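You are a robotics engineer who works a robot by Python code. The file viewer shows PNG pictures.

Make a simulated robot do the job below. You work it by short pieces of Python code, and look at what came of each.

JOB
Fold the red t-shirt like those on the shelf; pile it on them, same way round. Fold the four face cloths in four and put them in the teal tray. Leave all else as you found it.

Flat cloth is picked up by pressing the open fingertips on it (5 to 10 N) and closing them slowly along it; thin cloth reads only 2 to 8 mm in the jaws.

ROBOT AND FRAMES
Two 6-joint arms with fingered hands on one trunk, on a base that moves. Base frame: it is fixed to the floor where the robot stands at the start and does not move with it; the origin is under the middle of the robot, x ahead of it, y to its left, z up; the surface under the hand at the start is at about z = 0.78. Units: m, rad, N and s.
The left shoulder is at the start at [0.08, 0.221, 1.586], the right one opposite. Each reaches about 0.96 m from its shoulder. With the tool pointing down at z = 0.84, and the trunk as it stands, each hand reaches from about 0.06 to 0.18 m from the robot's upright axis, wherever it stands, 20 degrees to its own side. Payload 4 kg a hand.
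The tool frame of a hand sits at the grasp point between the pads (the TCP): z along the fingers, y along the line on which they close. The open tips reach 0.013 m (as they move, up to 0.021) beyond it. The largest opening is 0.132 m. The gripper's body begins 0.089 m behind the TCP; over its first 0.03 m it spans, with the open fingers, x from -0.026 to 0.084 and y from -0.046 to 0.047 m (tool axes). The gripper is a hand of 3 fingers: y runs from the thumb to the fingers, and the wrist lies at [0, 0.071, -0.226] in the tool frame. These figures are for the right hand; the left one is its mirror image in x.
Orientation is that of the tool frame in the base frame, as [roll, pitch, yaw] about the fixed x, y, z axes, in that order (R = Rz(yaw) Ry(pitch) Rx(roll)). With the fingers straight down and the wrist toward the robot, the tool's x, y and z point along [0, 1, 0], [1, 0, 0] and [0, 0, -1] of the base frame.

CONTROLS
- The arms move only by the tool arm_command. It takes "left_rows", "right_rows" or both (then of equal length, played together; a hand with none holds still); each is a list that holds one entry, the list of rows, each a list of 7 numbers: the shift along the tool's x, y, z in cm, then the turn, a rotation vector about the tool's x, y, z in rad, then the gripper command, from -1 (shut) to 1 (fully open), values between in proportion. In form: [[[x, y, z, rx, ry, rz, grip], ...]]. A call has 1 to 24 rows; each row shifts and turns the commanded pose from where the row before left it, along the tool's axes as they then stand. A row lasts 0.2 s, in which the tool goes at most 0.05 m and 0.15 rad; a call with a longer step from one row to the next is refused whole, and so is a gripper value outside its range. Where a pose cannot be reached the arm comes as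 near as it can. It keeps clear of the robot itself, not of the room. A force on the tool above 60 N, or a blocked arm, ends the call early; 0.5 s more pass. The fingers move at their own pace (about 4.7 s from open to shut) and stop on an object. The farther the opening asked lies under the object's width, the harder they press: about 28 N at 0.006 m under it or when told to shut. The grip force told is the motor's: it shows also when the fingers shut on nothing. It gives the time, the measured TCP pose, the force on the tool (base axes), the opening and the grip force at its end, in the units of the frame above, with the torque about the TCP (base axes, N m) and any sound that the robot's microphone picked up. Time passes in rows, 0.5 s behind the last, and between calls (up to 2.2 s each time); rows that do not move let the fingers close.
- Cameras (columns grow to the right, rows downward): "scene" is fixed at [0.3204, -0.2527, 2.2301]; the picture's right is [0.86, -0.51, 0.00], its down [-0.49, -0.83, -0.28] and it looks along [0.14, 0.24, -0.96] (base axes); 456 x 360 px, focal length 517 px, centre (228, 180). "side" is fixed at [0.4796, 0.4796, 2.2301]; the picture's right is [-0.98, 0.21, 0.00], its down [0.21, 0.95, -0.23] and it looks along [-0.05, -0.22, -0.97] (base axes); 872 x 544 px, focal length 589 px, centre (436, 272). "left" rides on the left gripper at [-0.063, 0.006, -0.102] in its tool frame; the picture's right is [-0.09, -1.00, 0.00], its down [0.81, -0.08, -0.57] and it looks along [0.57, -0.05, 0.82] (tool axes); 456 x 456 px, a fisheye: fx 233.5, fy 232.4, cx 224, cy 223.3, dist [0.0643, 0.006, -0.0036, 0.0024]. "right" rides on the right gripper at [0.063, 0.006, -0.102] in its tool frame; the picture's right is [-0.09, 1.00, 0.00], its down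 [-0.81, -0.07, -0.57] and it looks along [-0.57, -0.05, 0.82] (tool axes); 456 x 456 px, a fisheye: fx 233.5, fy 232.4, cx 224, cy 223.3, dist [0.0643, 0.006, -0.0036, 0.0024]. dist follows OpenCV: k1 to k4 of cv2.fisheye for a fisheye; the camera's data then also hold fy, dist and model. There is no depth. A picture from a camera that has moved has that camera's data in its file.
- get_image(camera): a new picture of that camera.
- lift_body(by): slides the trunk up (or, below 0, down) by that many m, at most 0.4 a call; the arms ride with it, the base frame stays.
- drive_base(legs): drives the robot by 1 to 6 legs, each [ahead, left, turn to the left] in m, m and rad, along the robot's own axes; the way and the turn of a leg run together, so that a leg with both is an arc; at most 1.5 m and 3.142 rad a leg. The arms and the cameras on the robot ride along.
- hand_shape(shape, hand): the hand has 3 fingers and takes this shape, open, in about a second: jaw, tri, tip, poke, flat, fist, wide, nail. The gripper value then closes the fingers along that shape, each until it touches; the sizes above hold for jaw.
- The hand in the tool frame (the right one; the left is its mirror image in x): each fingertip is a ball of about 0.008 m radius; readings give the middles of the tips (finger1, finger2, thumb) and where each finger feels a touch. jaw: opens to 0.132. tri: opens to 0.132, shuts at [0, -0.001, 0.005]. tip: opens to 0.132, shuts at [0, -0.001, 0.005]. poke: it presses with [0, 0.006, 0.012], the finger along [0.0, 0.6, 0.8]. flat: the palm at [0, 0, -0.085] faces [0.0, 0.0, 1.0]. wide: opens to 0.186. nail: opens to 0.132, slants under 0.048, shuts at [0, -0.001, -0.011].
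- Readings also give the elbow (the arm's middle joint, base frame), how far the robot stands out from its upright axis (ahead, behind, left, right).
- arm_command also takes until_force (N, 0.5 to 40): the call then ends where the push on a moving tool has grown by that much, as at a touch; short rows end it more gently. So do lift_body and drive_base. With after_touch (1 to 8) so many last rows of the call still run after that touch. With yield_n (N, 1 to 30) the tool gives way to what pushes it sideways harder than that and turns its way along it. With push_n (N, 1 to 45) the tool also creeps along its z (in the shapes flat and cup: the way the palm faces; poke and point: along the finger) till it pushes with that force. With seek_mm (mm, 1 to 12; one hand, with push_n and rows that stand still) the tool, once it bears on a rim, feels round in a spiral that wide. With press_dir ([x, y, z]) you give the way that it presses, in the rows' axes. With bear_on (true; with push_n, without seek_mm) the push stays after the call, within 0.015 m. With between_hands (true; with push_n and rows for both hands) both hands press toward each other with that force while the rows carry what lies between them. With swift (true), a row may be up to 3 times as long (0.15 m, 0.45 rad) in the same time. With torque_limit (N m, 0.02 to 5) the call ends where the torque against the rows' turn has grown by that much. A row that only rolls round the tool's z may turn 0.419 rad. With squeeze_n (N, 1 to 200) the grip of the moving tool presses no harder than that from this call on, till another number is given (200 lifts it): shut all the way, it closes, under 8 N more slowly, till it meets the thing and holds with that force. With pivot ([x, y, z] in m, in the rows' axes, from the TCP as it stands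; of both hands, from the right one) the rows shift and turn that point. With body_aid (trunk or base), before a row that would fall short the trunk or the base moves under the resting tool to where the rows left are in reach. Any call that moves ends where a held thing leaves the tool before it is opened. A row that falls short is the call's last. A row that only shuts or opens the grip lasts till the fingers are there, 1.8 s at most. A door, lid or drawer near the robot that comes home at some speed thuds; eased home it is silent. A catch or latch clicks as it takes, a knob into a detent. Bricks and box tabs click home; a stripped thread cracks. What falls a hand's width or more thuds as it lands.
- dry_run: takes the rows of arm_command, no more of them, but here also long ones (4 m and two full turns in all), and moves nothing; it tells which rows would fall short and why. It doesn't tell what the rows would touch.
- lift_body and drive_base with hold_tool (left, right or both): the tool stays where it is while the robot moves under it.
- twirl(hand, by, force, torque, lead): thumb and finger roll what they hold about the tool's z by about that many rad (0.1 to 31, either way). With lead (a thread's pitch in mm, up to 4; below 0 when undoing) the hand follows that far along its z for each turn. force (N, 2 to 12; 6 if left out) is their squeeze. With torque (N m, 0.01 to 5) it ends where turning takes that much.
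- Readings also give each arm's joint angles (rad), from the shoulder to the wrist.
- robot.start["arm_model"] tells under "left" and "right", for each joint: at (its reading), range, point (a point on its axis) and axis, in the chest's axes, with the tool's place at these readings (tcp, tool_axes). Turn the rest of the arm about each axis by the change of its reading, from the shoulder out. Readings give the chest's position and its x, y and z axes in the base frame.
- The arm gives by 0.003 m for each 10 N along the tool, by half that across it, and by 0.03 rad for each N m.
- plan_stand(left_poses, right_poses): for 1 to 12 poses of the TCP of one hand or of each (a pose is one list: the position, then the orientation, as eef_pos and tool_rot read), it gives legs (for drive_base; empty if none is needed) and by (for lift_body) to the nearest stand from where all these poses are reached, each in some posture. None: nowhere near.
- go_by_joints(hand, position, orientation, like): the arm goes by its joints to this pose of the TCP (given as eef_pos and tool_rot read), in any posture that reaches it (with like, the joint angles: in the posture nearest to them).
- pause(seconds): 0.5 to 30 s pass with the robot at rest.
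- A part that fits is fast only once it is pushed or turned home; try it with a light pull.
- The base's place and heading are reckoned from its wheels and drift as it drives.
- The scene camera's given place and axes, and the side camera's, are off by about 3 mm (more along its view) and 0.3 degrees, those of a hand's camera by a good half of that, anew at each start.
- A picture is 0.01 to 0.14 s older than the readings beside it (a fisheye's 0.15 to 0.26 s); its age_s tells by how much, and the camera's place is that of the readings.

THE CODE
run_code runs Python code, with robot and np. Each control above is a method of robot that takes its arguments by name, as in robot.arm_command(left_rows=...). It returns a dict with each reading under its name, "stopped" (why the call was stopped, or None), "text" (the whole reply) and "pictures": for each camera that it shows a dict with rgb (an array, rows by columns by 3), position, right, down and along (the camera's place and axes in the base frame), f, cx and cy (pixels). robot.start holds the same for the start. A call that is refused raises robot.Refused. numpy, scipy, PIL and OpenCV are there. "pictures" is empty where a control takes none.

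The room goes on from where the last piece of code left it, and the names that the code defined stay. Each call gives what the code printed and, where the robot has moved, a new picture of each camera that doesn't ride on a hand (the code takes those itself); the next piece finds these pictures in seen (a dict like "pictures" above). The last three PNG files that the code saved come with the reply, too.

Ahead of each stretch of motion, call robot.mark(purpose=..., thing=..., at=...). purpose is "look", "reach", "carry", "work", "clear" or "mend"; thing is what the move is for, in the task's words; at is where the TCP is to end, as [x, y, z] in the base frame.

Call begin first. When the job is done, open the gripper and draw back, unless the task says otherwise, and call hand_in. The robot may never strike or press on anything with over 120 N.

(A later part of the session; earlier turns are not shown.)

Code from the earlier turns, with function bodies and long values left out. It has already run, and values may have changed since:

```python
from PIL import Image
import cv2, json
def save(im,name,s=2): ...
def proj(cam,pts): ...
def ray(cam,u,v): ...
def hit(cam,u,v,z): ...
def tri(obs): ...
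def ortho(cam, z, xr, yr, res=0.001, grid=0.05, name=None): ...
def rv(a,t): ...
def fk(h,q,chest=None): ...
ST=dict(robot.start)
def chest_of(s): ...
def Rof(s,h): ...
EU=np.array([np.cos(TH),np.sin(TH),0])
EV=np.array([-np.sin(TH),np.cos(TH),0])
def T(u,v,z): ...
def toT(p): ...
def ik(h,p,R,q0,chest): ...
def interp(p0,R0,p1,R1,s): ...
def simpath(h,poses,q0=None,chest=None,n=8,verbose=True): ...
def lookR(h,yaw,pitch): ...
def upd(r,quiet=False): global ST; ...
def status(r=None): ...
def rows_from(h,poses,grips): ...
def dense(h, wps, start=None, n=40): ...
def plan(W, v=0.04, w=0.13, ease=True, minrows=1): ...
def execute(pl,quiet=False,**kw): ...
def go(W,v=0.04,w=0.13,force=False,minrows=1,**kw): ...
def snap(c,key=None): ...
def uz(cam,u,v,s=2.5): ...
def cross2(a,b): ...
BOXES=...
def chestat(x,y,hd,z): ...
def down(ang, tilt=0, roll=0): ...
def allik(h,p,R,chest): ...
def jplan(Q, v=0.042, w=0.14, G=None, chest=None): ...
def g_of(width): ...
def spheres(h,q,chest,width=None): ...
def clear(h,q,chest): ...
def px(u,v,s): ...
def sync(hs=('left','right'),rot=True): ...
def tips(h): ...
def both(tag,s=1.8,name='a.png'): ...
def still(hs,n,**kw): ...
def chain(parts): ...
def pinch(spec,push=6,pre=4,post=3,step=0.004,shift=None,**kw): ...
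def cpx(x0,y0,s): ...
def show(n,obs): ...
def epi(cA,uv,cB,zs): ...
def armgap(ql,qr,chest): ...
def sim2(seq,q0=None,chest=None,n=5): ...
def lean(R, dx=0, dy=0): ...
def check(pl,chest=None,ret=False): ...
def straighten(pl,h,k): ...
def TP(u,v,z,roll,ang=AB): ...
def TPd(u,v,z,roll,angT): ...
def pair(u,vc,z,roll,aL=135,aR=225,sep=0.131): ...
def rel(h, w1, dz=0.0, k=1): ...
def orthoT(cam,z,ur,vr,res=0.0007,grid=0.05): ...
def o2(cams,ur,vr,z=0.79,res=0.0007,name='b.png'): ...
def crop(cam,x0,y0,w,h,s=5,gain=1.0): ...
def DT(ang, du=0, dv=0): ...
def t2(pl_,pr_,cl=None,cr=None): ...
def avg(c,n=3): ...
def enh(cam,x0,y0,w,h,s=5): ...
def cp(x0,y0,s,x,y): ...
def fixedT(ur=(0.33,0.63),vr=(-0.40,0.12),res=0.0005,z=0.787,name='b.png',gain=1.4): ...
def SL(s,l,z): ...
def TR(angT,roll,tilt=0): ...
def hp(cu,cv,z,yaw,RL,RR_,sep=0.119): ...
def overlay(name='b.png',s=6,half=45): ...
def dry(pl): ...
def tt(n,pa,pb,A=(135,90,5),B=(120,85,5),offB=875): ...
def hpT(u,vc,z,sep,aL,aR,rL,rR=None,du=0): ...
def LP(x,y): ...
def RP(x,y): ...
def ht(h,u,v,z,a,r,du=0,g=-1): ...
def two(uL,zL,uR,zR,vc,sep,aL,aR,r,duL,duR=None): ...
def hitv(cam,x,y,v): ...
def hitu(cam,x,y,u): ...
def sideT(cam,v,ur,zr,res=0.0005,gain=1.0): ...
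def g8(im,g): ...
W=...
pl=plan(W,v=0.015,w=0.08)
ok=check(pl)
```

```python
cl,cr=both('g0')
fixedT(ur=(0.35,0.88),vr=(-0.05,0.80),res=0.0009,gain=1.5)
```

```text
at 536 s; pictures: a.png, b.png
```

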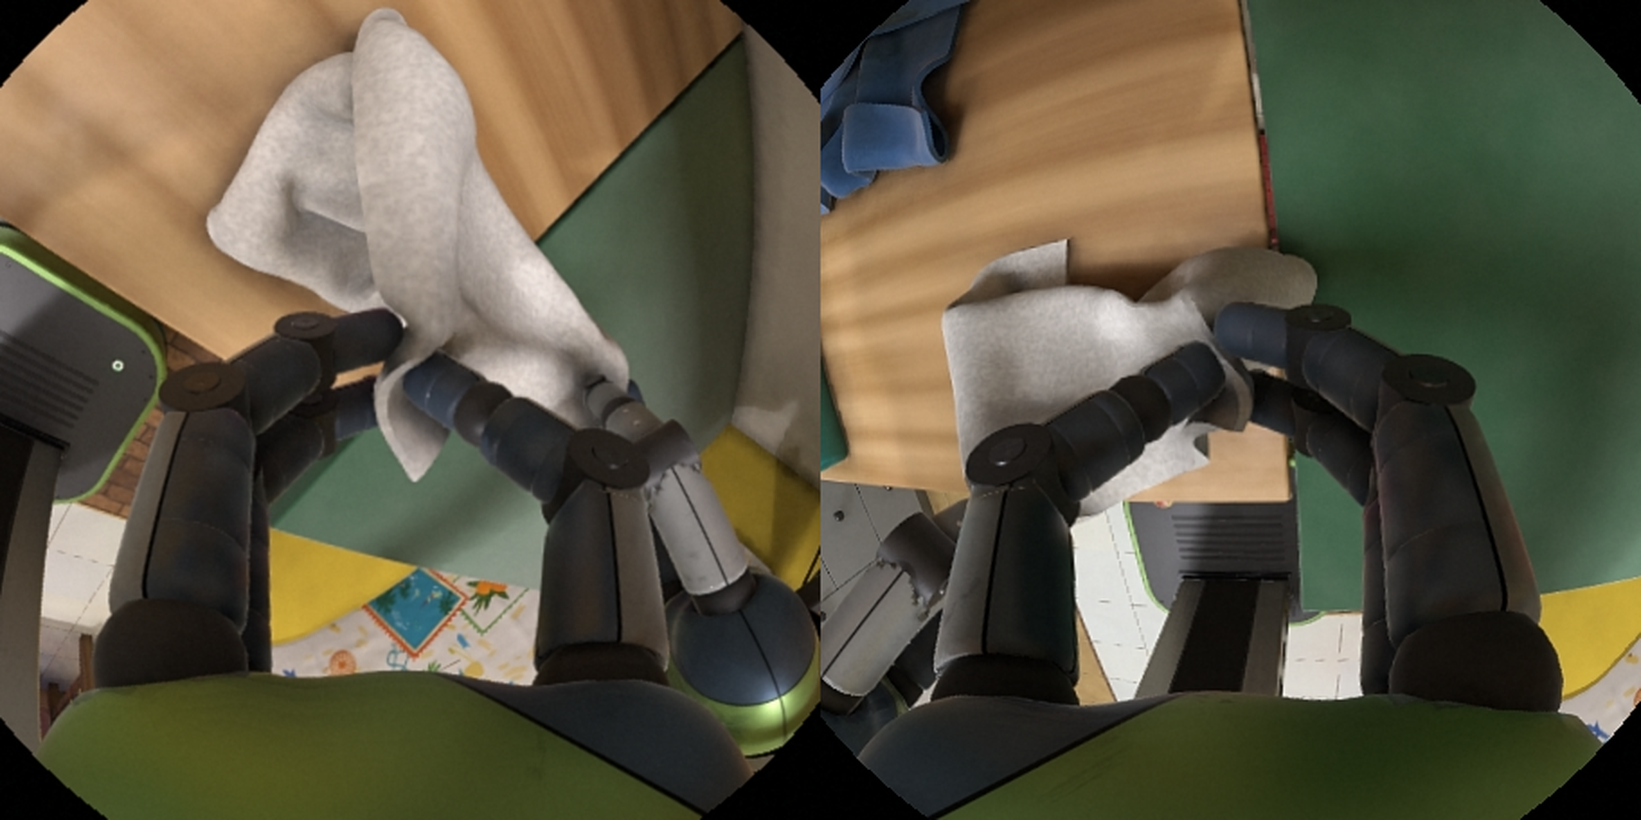

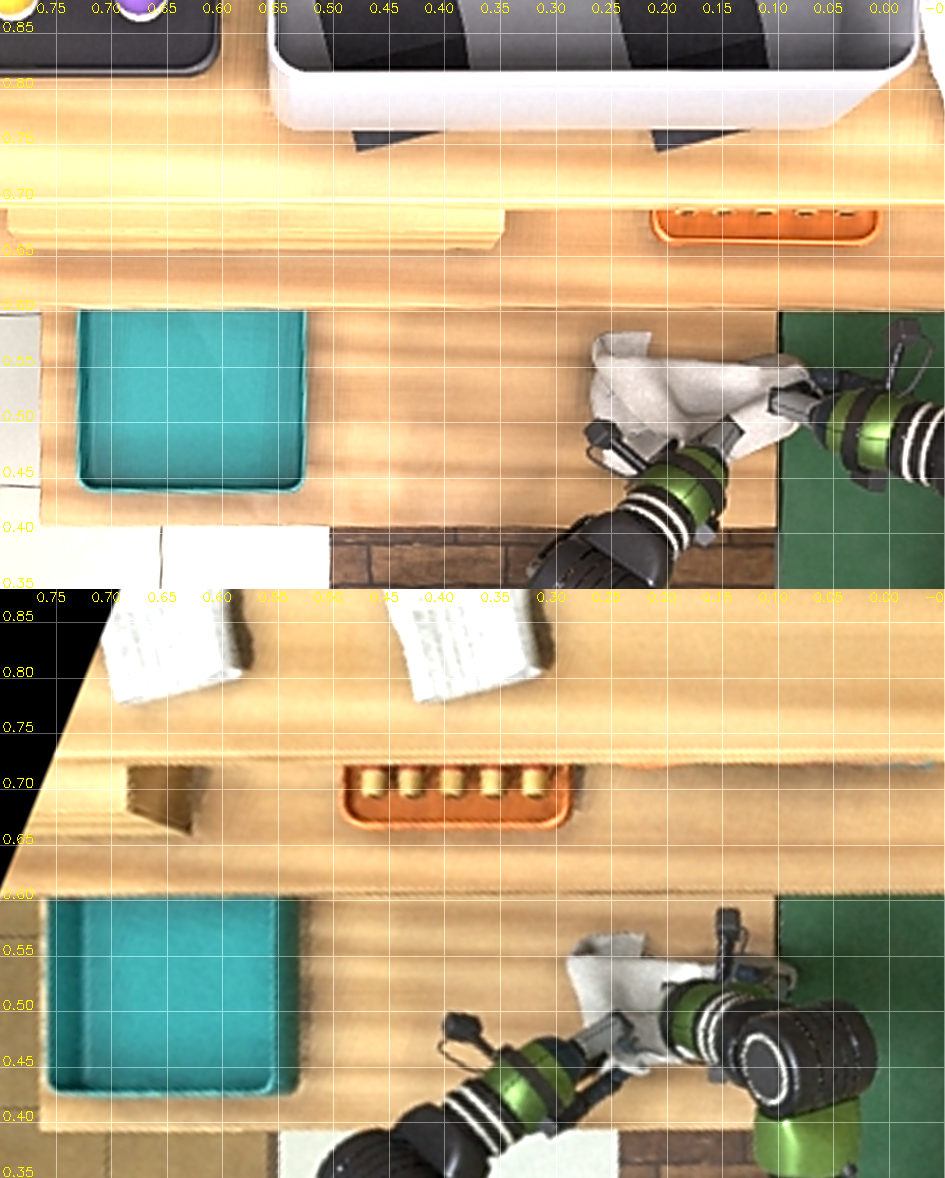

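```python
robot.mark(purpose='mend',thing='grey face cloth',at=T(0.515,0.27,0.818).tolist())
W={'right':[ht('right',0.515,0.17,0.868,266,8,-16),ht('right',0.515,0.22,0.835,266,8,-10),ht('right',0.515,0.27,0.818,266,8,-6)],
   'left':[ht('left',0.467,0.262,0.880,135,28,0),ht('left',0.468,0.310,0.860,130,28,0),ht('left',0.47,0.358,0.848,125,28,0)]}
pl=plan(W,v=0.025)
print(check(pl))
```

```text
check right 8 rows err 0.0000 marg 0.33 jump 0.06 (0.054, 'wrist', 'shelf1') [-0.19  0.22  1.59  0.78 -1.46  1.86] max row 2.3 cm 0.040
check left 8 rows err 0.0000 marg 0.27 jump 0.12 (0.125, 'palm', 'table2') [-0.07 -0.09  1.91  0.96 -1.1   2.11] max row 2.2 cm 0.038
  arm gap (0.024, 'fing', 'fing')
True
at 536 s; pictures: none, as the robot has not moved
```

```python
r=execute(pl)
cl,cr=both('g1')
fixedT(ur=(0.38,0.62),vr=(0.05,0.55),res=0.0005,gain=1.3)
```

```text
t=538.6 stopped=None chest z 1.341
  left [0.5185 0.2837 0.8485] T [0.47  0.358 0.848] dcmd [0.3 0.  0.5] drot 0.005 F [-1.1, -3.0, -1.0] w 0.0126 gf 27.8 (0.125, 'fing', 'trayN')
  right [0.55   0.1893 0.8178] T [0.516 0.269 0.818] dcmd [ 0.4 -0.7 -0.2] drot 0.003 F [0.3, 0.2, 0.5] w 0.0101 gf 27.8 (0.067, 'wrist', 'shelf1')
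at 539 s; pictures: scene, side, a.png, b.png
```

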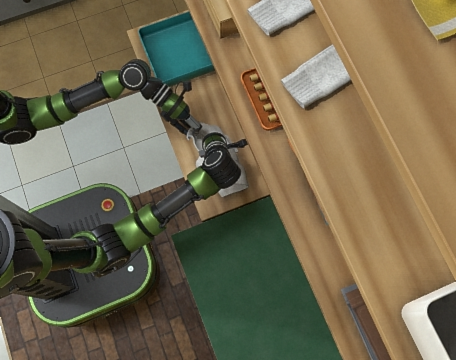

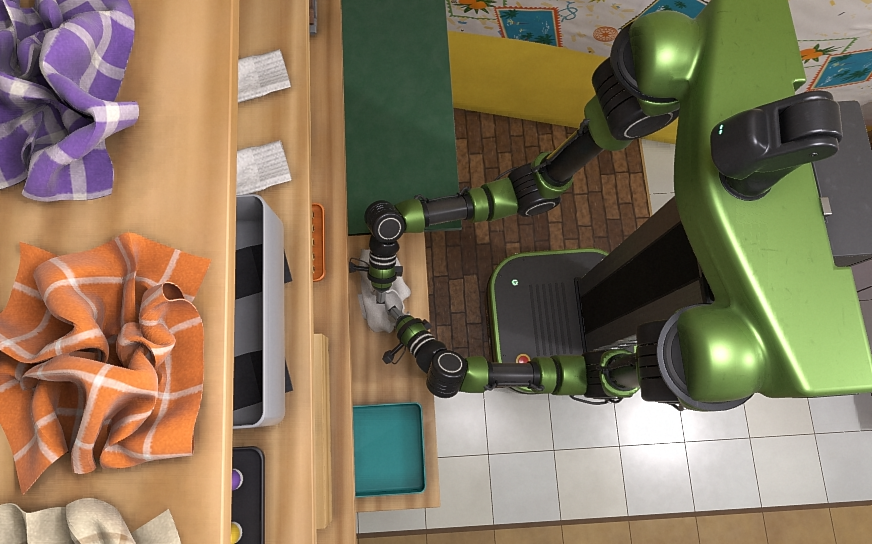

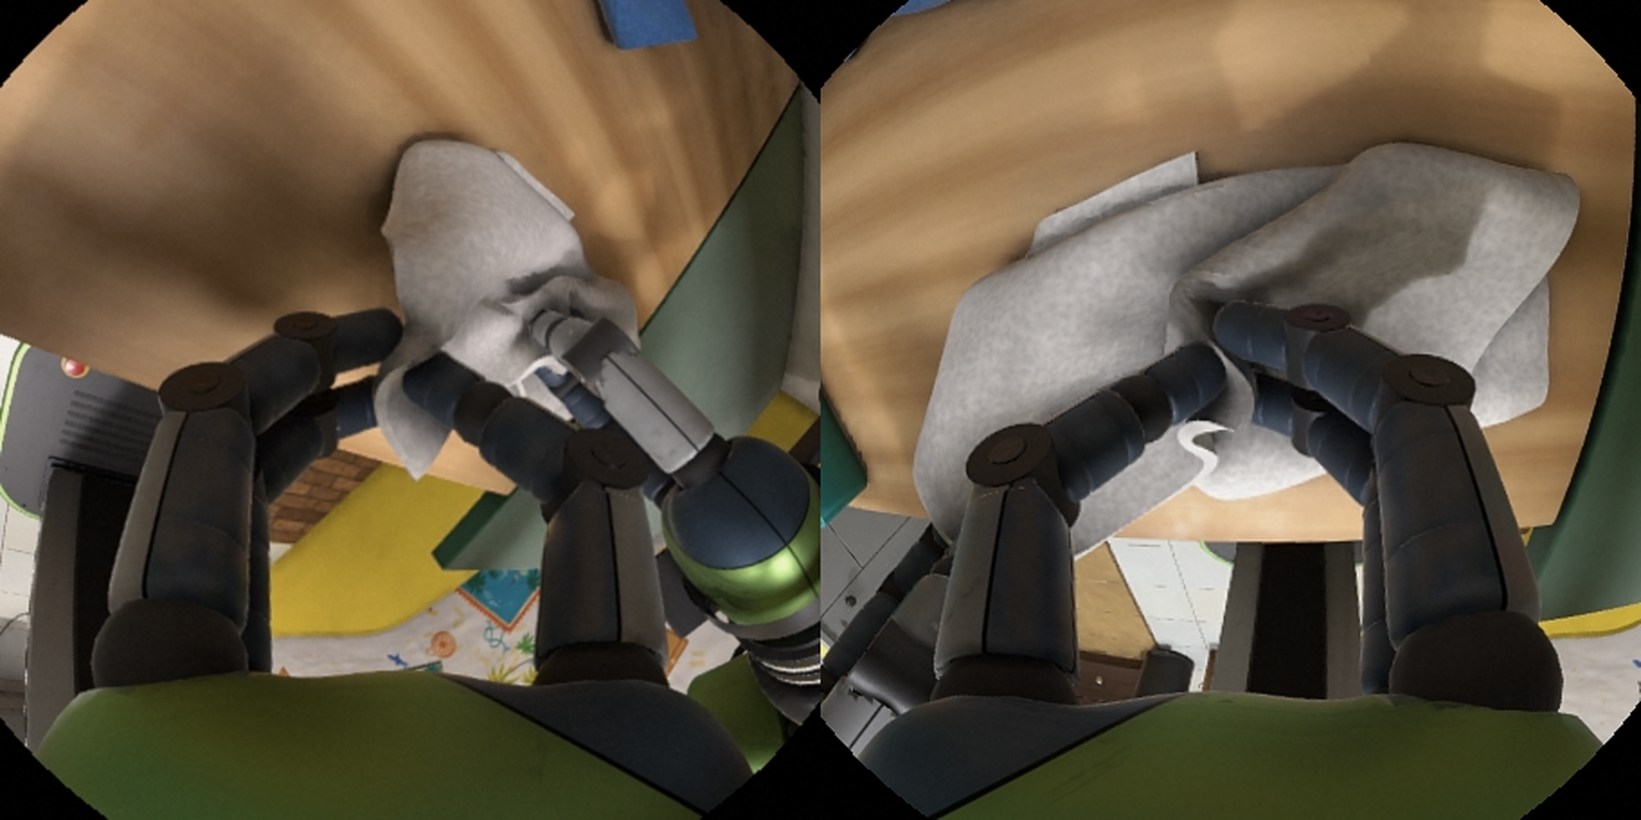

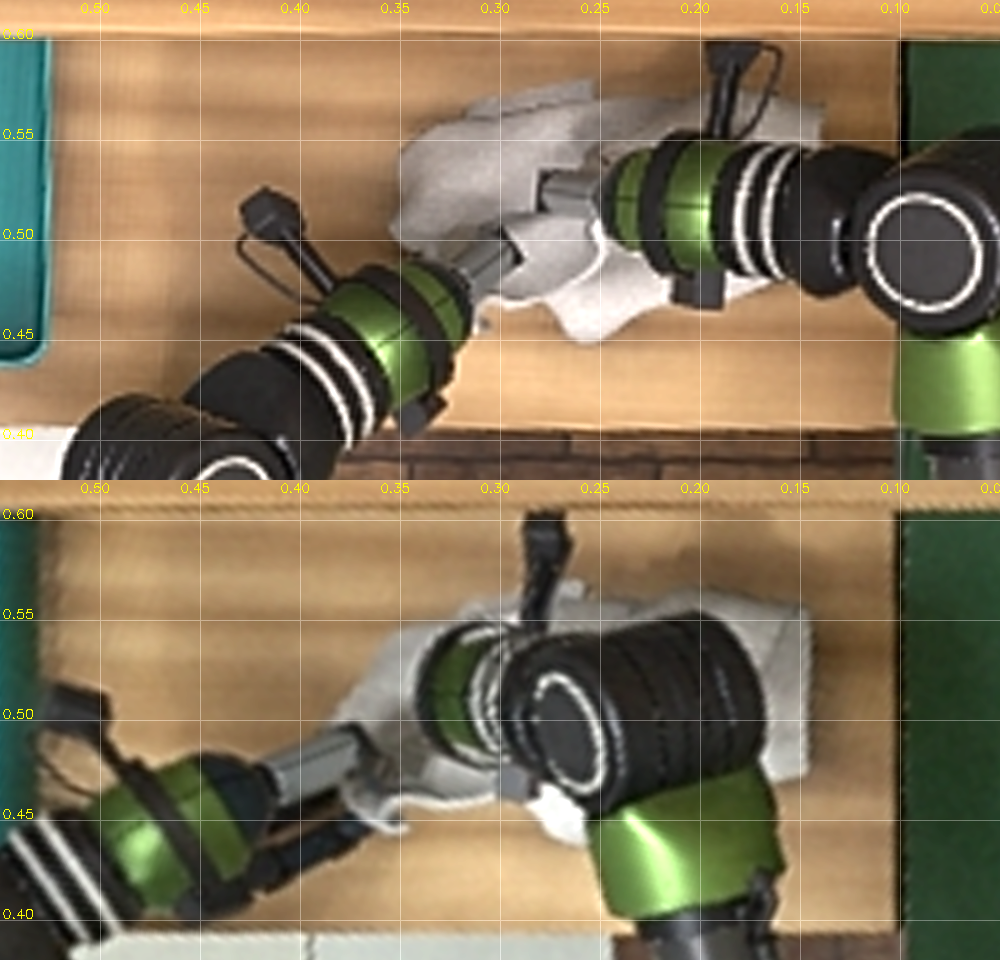

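```python
cr3=avg('right',4); cl3=avg('left',4)
Image.fromarray(crop(cr3,170,50,270,260,s=4,gain=1.5)).save('a.png')
o2([cr3,cl3],(0.42,0.60),(0.12,0.40),z=0.787,res=0.0004)
```

```text
at 539 s; pictures: a.png, b.png
```

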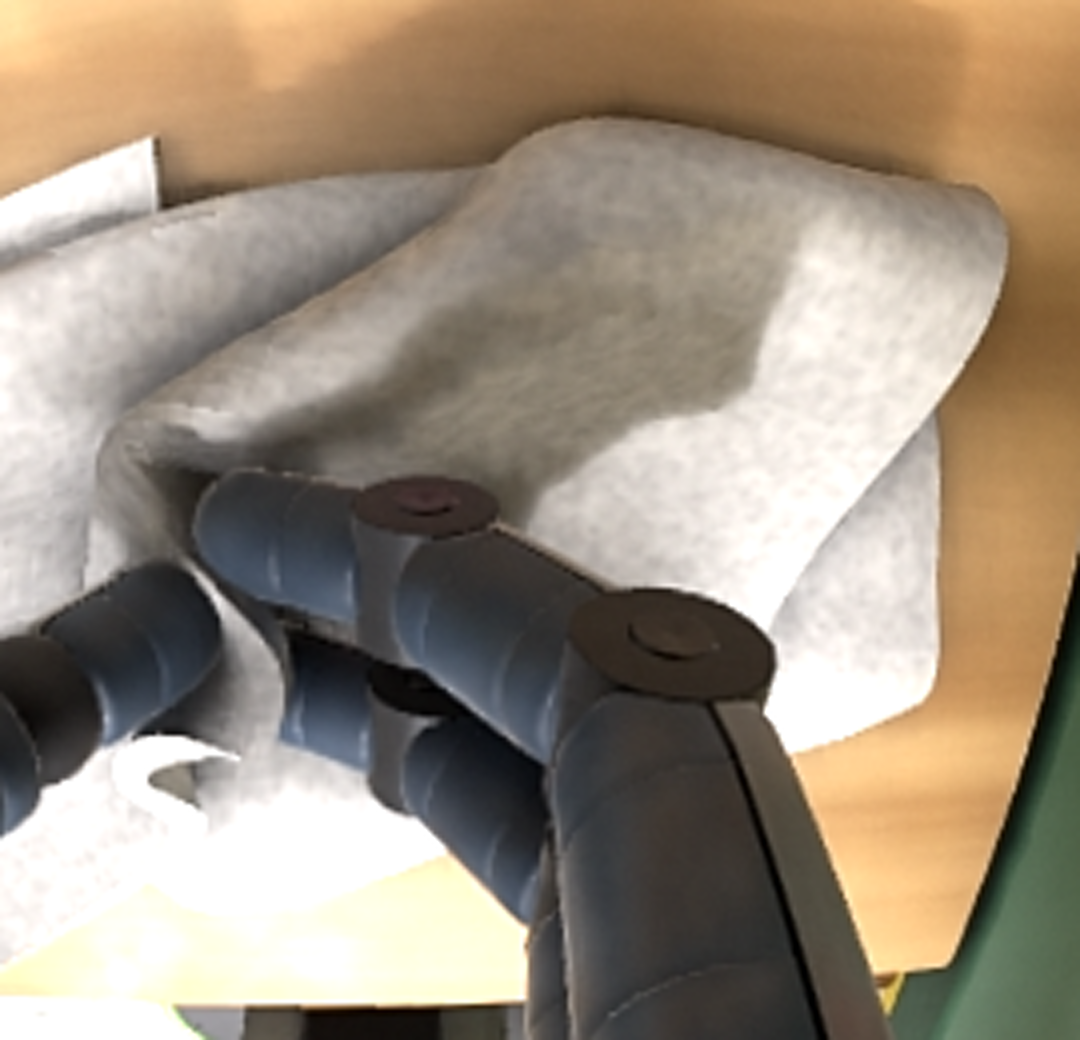

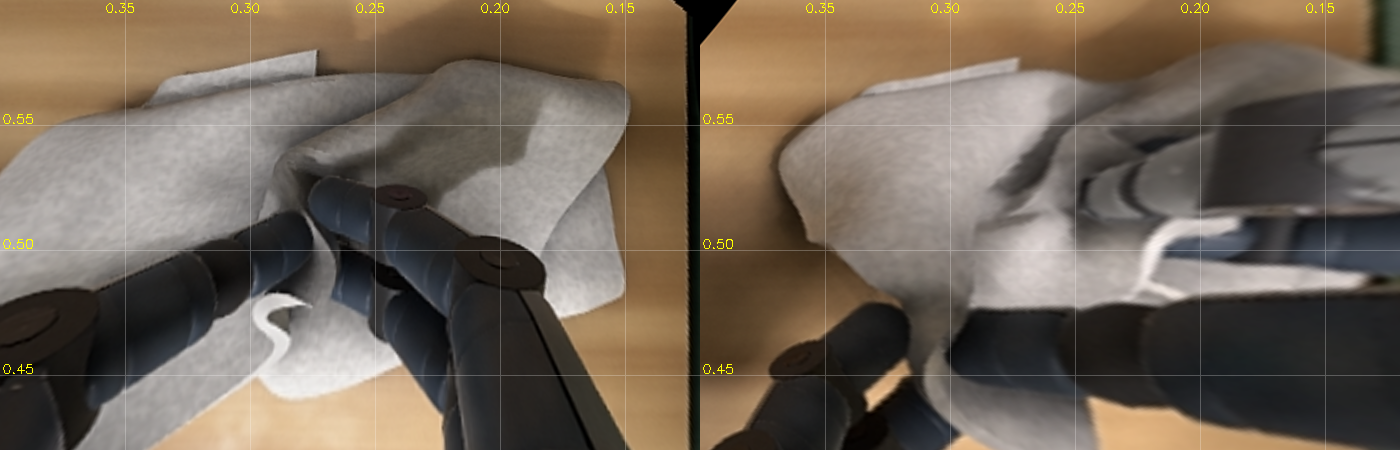

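```python
robot.mark(purpose='mend',thing='grey face cloth corner',at=T(0.485,0.185,0.86).tolist())
pl=chain([({'right':[rel('right',0.035,dz=0.0,k=0.6)]},dict(minrows=6)),
          ({'right':[ht('right',0.508,0.245,0.85,266,6,-6,g=g_of(0.05)),ht('right',0.485,0.19,0.862,268,4,-4,g=g_of(0.062))]},dict(v=0.03))])
if check(pl): r=execute(pl)
cl,cr=both('g2')
o2([cr,cl],(0.40,0.60),(0.10,0.40),z=0.787,res=0.0004)
```

```text
check right 11 rows err 0.0000 marg 0.26 jump 0.07 (0.04, 'wrist', 'shelf1') [-0.05  0.18  1.8   0.77 -1.74  1.88] max row 2.5 cm 0.025
  arm gap (0.029, 'tip', 'fing')
t=541.2 stopped=None chest z 1.341
  left [0.5185 0.2837 0.8486] T [0.47  0.358 0.849] dcmd [0.3 0.  0.6] drot 0.005 F [-1.4, -2.8, -0.9] w 0.0126 gf 28.1 (0.125, 'fing', 'trayN')
  right [0.5081 0.1148 0.8612] T [0.485 0.189 0.861] dcmd [ 0.1 -0.5 -0.8] drot 0.006 F [0.6, 0.5, 0.6] w 0.0608 gf 0.1 (0.043, 'wrist', 'shelf1')
at 541 s; pictures: scene, side, a.png, b.png
```

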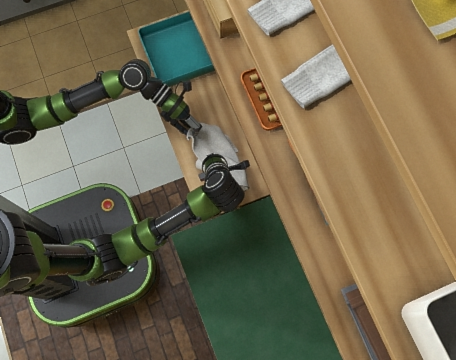

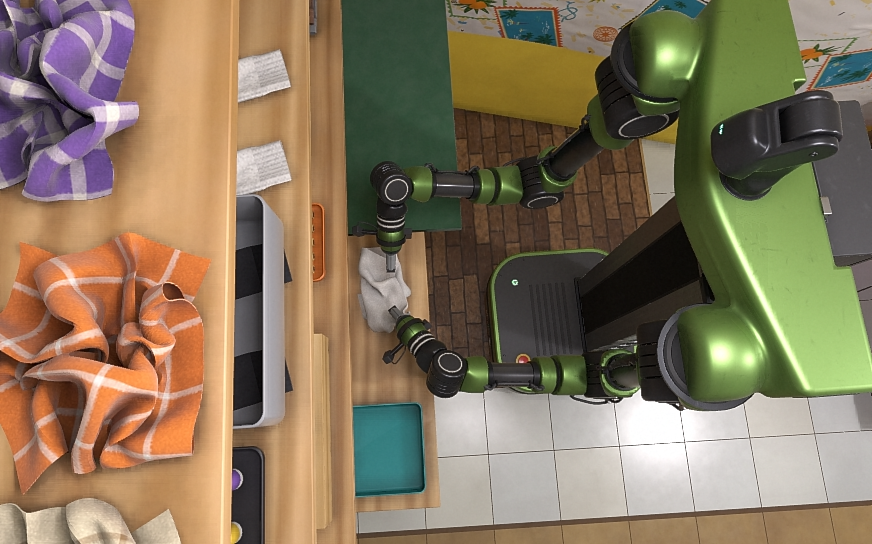

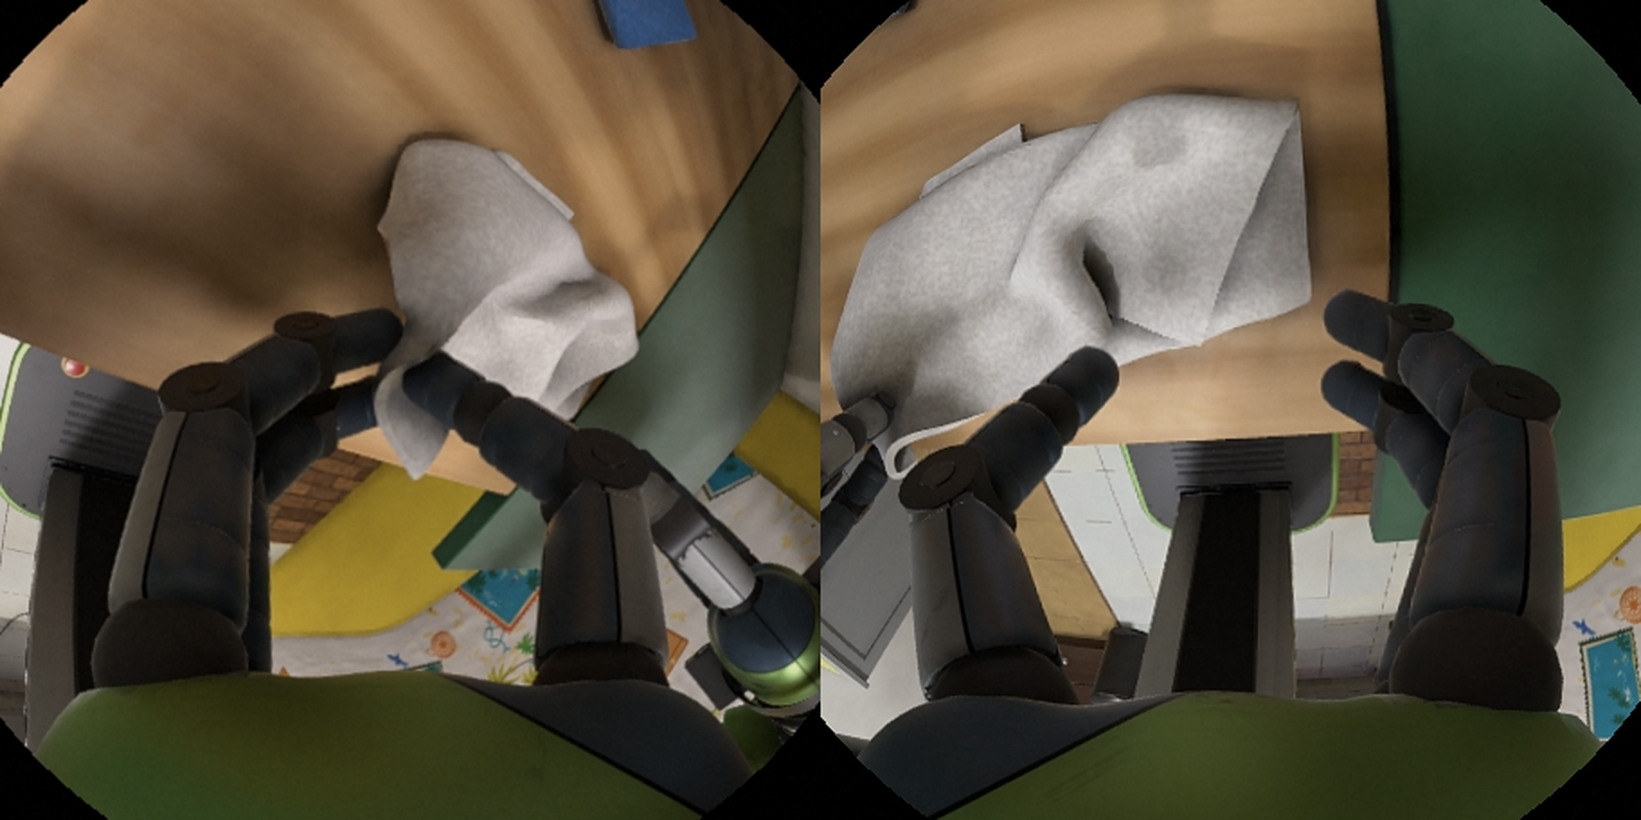

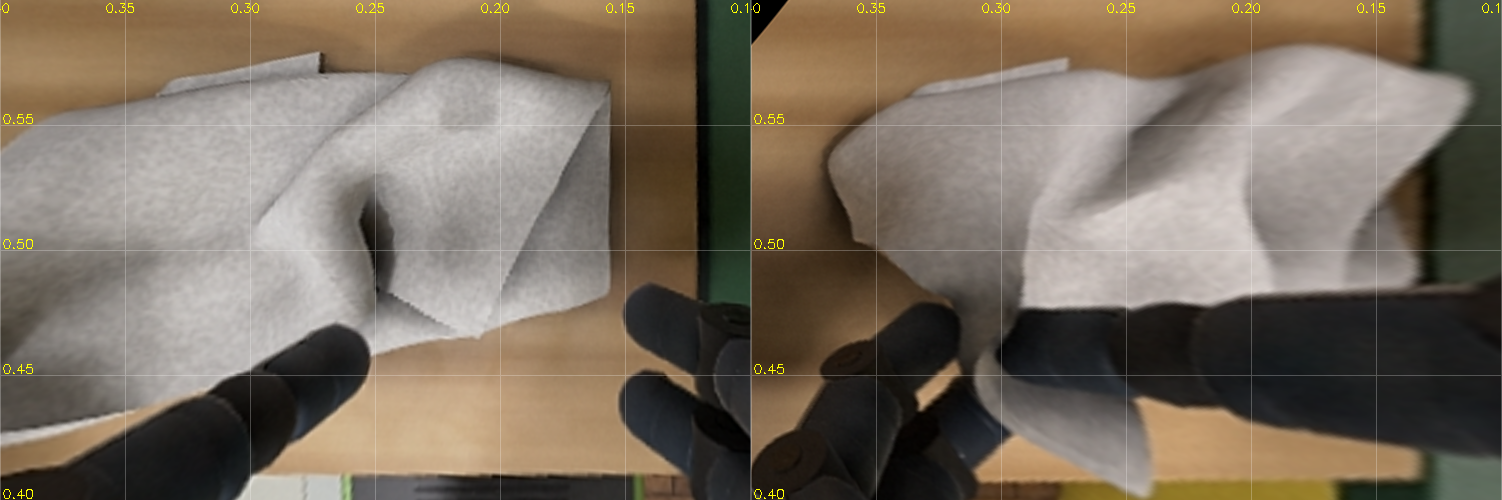

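```python
A1=avg('right',6); L1=avg('left',6)
robot.mark(purpose='reach',thing='grey face cloth corner',at=T(0.497,0.178,0.84).tolist())
W={'right':[ht('right',0.497,0.178,0.84,250,14,-4,g=g_of(0.055))]}
pl=plan(W,v=0.02,minrows=3)
if check(pl): r=execute(pl)
A2=avg('right',6)
def sweep(cams,ur,vr,zs,res=0.0005,win=13):
    best=None; sc=[]
    for z in zs:
        ims=[]
        for c in cams:
            d=dict(c); 
            us=np.arange(ur[1],ur[0],-res); vs=np.arange(vr[1],vr[0],-res); V,U=np.meshgrid(vs,us)
            pts=U[...,None]*EU+V[...,None]*EV+np.array([0,0,z])
            uv=proj(c,pts.reshape(-1,3)).reshape(U.shape+(2,)).astype(np.float32)
            g=np.asarray(c['rgb']).astype(np.float32).mean(2)
            im=cv2.remap(g,uv[...,0],uv[...,1],cv2.INTER_CUBIC)
            im=cv2.GaussianBlur(im,(0,0),0.8); im=im-cv2.GaussianBlur(im,(0,0),5); ims.append(np.clip(im,-8,8))
        f=lambda x: cv2.GaussianBlur(x,(0,0),win/2.0)
        a,b=ims[:2]; sc.append(f(a*b)/np.sqrt(f(a*a)*f(b*b)+1e-6))
    sc=np.array(sc); return us,vs,np.array(zs)[sc.argmax(0)],sc.max(0)
def showZ(us,vs,Z,S,name='b.png',z0=0.78,z1=0.84,thr=0.45,s=2):
    im=cv2.applyColorMap(np.clip((Z-z0)/(z1-z0)*255,0,255).astype(np.uint8),cv2.COLORMAP_JET)[...,::-1].copy(); im[S<thr]=0
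    im=cv2.resize(im,None,fx=s,fy=s,interpolation=cv2.INTER_NEAREST); res=abs(us[1]-us[0])/s
    for u in np.arange(np.ceil(us[-1]/0.01)*0.01,us[0],0.01):
        for v in np.arange(np.ceil(vs[-1]/0.01)*0.01,vs[0],0.01):
            i=int((us[0]-u)/res); j=int((vs[0]-v)/res); ii=min(i//s,Z.shape[0]-1); jj=min(j//s,Z.shape[1]-1)
            if S[ii,jj]>thr: cv2.putText(im,'%d'%round((Z[ii,jj]-0.78)*1000),(j-8,i+4),cv2.FONT_HERSHEY_SIMPLEX,0.42,(255,255,255),1)
        cv2.putText(im,'%.2f'%u,(0,int((us[0]-u)/res)+4),cv2.FONT_HERSHEY_SIMPLEX,0.4,(255,255,0),1)
    for v in np.arange(np.ceil(vs[-1]/0.01)*0.01,vs[0],0.01): cv2.putText(im,'%.2f'%v,(int((vs[0]-v)/res)-14,10),cv2.FONT_HERSHEY_SIMPLEX,0.38,(255,255,0),1)
    Image.fromarray(im).save(name)
us,vs,Z,S=sweep([A1,A2],(0.44,0.59),(0.13,0.31),np.arange(0.776,0.845,0.001))
showZ(us,vs,Z,S,s=3)
Image.fromarray(np.hstack([g8(cv2.resize(A2['rgb'],None,fx=1.8,fy=1.8,interpolation=cv2.INTER_CUBIC),1.2)])).save('a.png')
print(toT(np.array(A1['position'])),toT(np.array(A2['position'])))
```

```text
check right 4 rows err 0.0000 marg 0.31 jump 0.10 (0.047, 'wrist', 'shelf1') [ 0.04  0.08  1.8   0.88 -1.46  1.95] max row 0.9 cm 0.120
  arm gap (0.092, 'fing', 'fing')
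t=542.5 stopped=None chest z 1.341
  left [0.5186 0.2836 0.8485] T [0.47  0.358 0.848] dcmd [ 0.4 -0.1  0.5] drot 0.005 F [-1.0, -2.9, -0.8] w 0.0126 gf 27.4 (0.125, 'fing', 'trayN')
  right [0.5178 0.1008 0.8395] T [0.497 0.177 0.84 ] dcmd [-0.2 -0.9 -0.5] drot 0.004 F [1.0, 0.5, 0.8] w 0.0551 gf 0.1 (0.089, 'wrist', 'shelf1')
[0.54030856 0.17364765 0.9676    ] [0.53918406 0.12624654 0.9408    ]
at 543 s; pictures: scene, side, b.png, a.png
```

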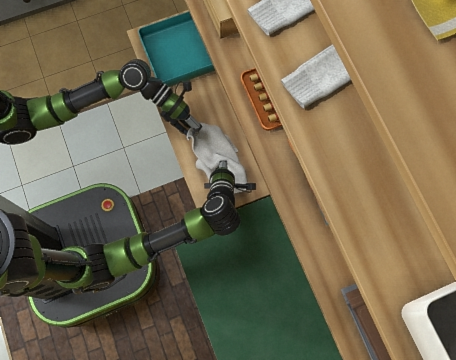

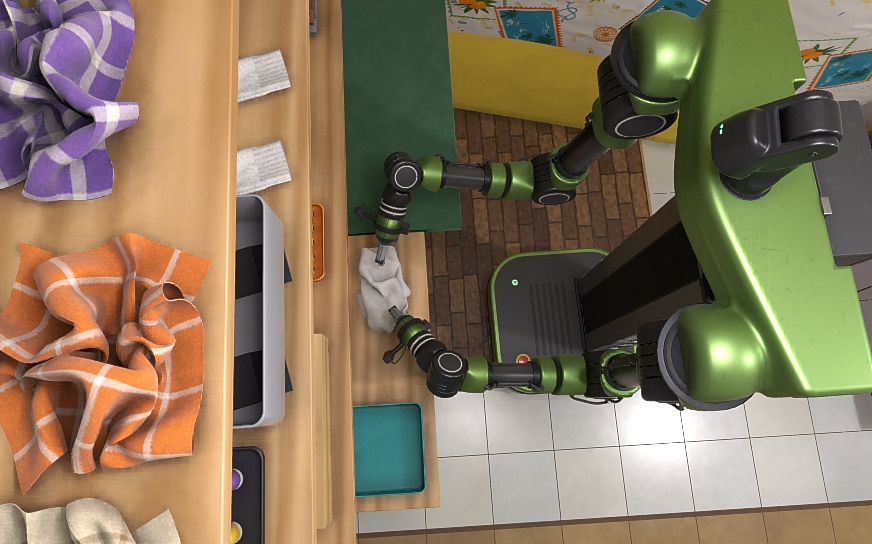

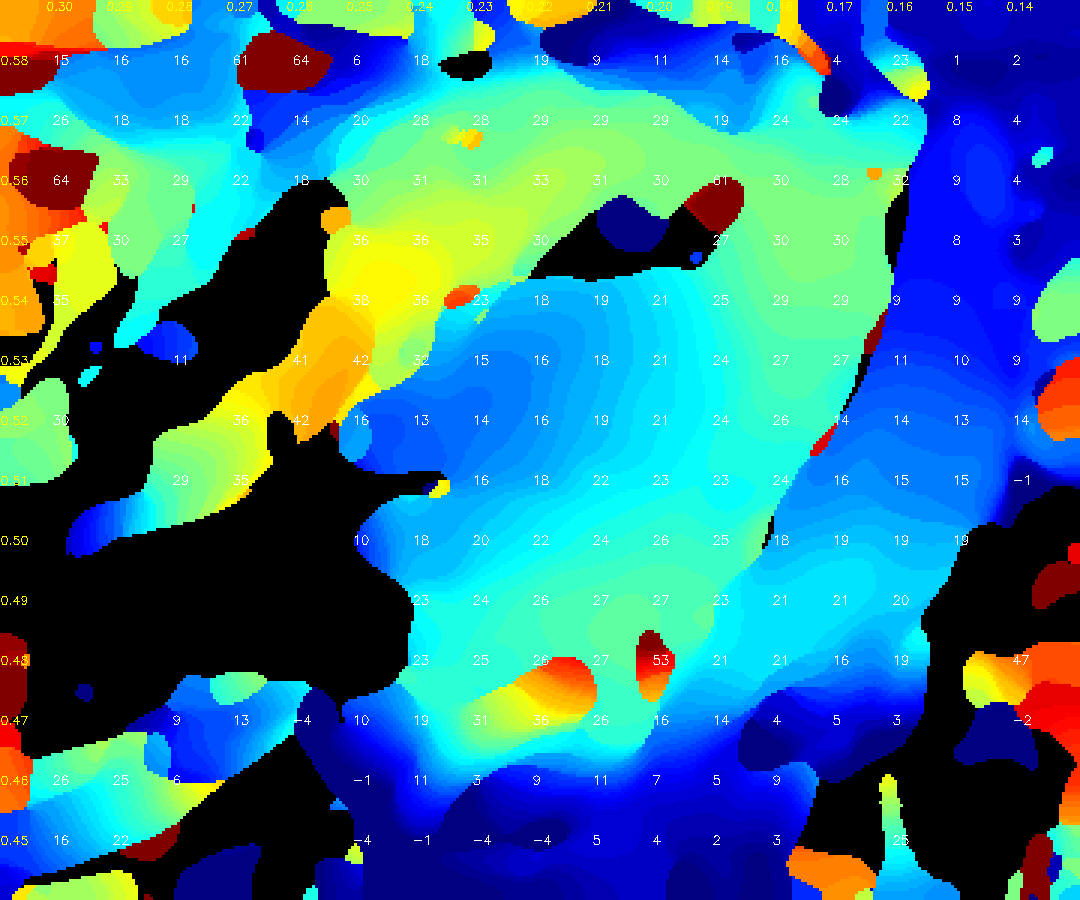

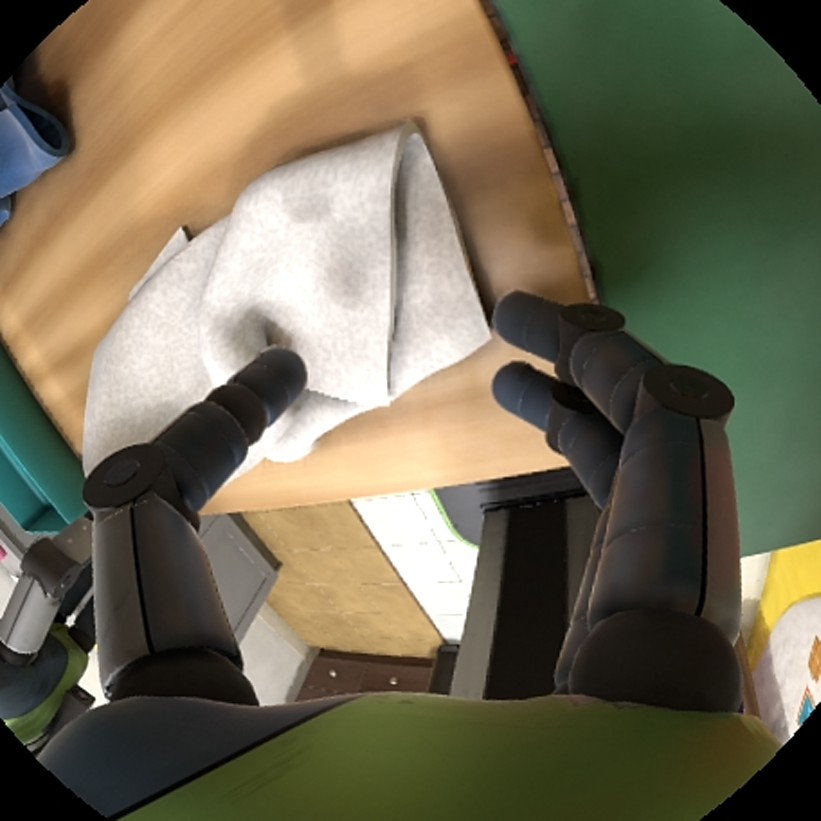

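```python
print(ST['right_fingertips'])
def hf(h,u,v,z,a,r,du,w):
    # pose from the wanted place of the middle of the two fingertips
    p,R,g=ht(h,u,v,z,a,r,du,g=g_of(w))
    zt=np.interp(w,[0,0.03,0.055,0.132],[0.005,0.010,0.0125,0.005])
    return (p-R@np.array([0,w/2+0.008,zt]),R,g)
W1={'right':[hf('right',0.528,0.142,0.812,268,28,5,0.055),hf('right',0.533,0.144,0.800,272,30,8,0.055)]}
W2={'right':[hf('right',0.532,0.170,0.7995,272,30,8,0.055),hf('right',0.526,0.186,0.806,266,32,0,0.055)]}
pl=chain([(W1,dict(v=0.015)),(W2,dict(v=0.007))])
print(check(pl))
for w in W1['right']+W2['right']:
    p,R,g=w; print(np.round(toT(p+np.array(ST['right_fingertips'])@R.T),4))
```

```text
[[0.0123, 0.0354, 0.0047], [-0.012, 0.0357, 0.0048], [-0.0002, -0.0366, 0.0042]]
check right 13 rows err 0.0000 marg 0.21 jump 0.19 (0.07, 'wrist', 'shelf1') [ 0.1   0.27  1.4   1.26 -1.62  1.67] max row 1.1 cm 0.129
  arm gap (0.105, 'fing', 'fing')
True
[[0.5407 0.138  0.8178]
 [0.5165 0.1386 0.8197]
 [0.5335 0.2017 0.8529]]
[[0.5463 0.1406 0.805 ]
 [0.5222 0.1396 0.8082]
 [0.5368 0.2022 0.8431]]
[[0.5453 0.1666 0.8045]
 [0.5212 0.1656 0.8077]
 [0.5358 0.2282 0.8426]]
[[0.538  0.1811 0.8127]
 [0.5137 0.1826 0.8124]
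 [0.5298 0.2426 0.8512]]
at 543 s; pictures: none, as the robot has not moved
```

```python
def hf(h,u,v,z,a,r,du,w):
    p,R,g=ht(h,u,v,z,a,r,du,g=g_of(w))
    return (p-R@np.array([0,w/2+0.008,0.0047]),R,g)
W1={'right':[hf('right',0.528,0.142,0.812,268,28,5,0.055),hf('right',0.533,0.144,0.8005,272,30,8,0.055)]}
W2={'right':[hf('right',0.532,0.170,0.800,272,30,8,0.055),hf('right',0.526,0.186,0.806,266,32,0,0.055)]}
pl=chain([(W1,dict(v=0.015)),(W2,dict(v=0.007))])
robot.mark(purpose='reach',thing='grey face cloth corner',at=W2['right'][-1][0].tolist())
if check(pl): r=execute(pl)
print(toT(tips('right')))
cl,cr=both('g3')
```

```text
check right 13 rows err 0.0000 marg 0.22 jump 0.19 (0.074, 'wrist', 'shelf1') [ 0.1   0.27  1.38  1.26 -1.61  1.65] max row 1.1 cm 0.127
  arm gap (0.102, 'fing', 'fing')
t=545.6 stopped=None chest z 1.341
  left [0.5185 0.2836 0.8486] T [0.47  0.358 0.849] dcmd [ 0.3 -0.1  0.6] drot 0.005 F [-1.3, -2.5, -1.0] w 0.0126 gf 28.1 (0.125, 'fing', 'trayN')
  right [0.5536 0.1316 0.828 ] T [0.528 0.213 0.828] dcmd [-0.3 -0.6 -0.8] drot 0.006 F [1.6, -0.6, 1.8] w 0.0551 gf 0.0 (0.101, 'wrist', 'shelf1')
[[0.53815116 0.18453399 0.80536292]
 [0.51389058 0.18593231 0.80511993]
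 [0.52969176 0.24616985 0.84370297]]
at 546 s; pictures: scene, side, a.png
```

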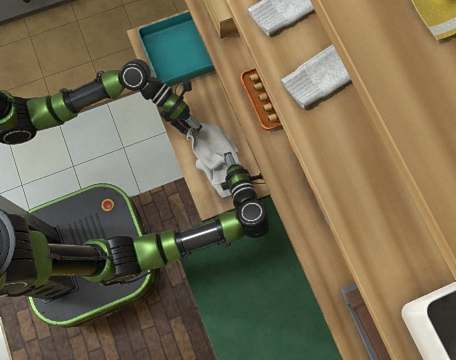

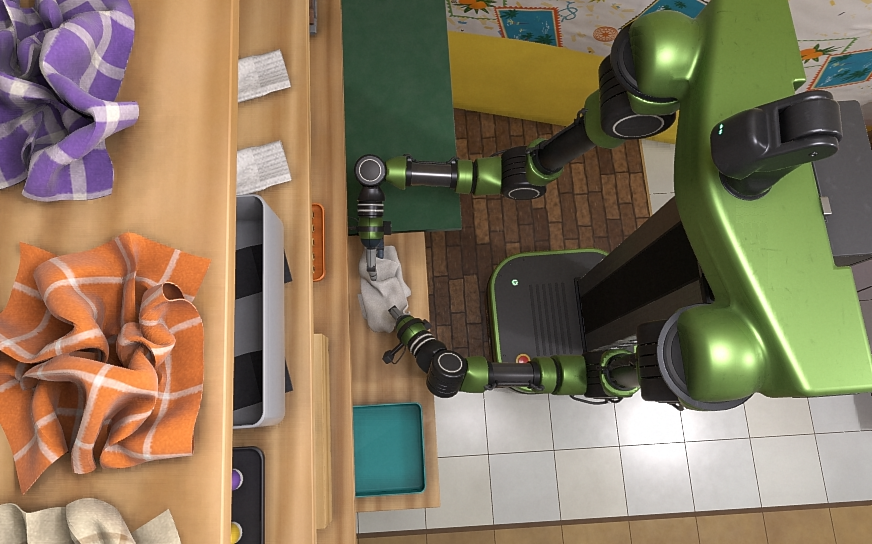

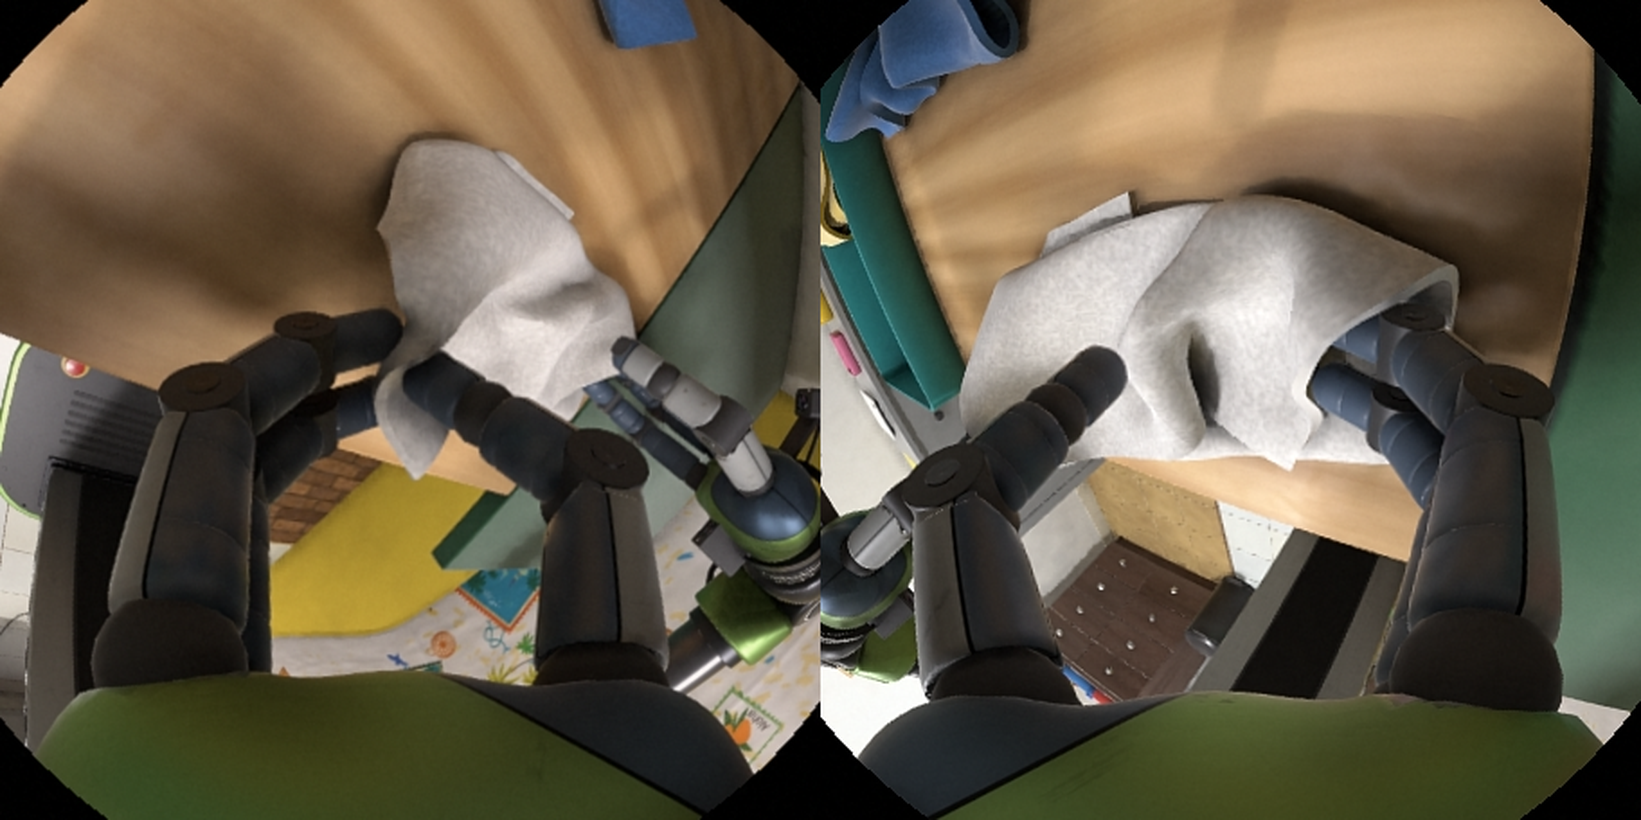

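```python
A3=avg('right',6); L3=avg('left',6)
Image.fromarray(np.hstack([crop(A3,190,120,170,160,s=5,gain=1.25),crop(L3,260,130,130,160,s=5,gain=1.25)])).save('a.png')
print(toT(np.array(A3['position'])),toT(np.array(L3['position'])))
```

```text
[0.58708013 0.14926754 0.9124    ] [0.49054328 0.43716892 0.9366    ]
at 546 s; pictures: a.png
```

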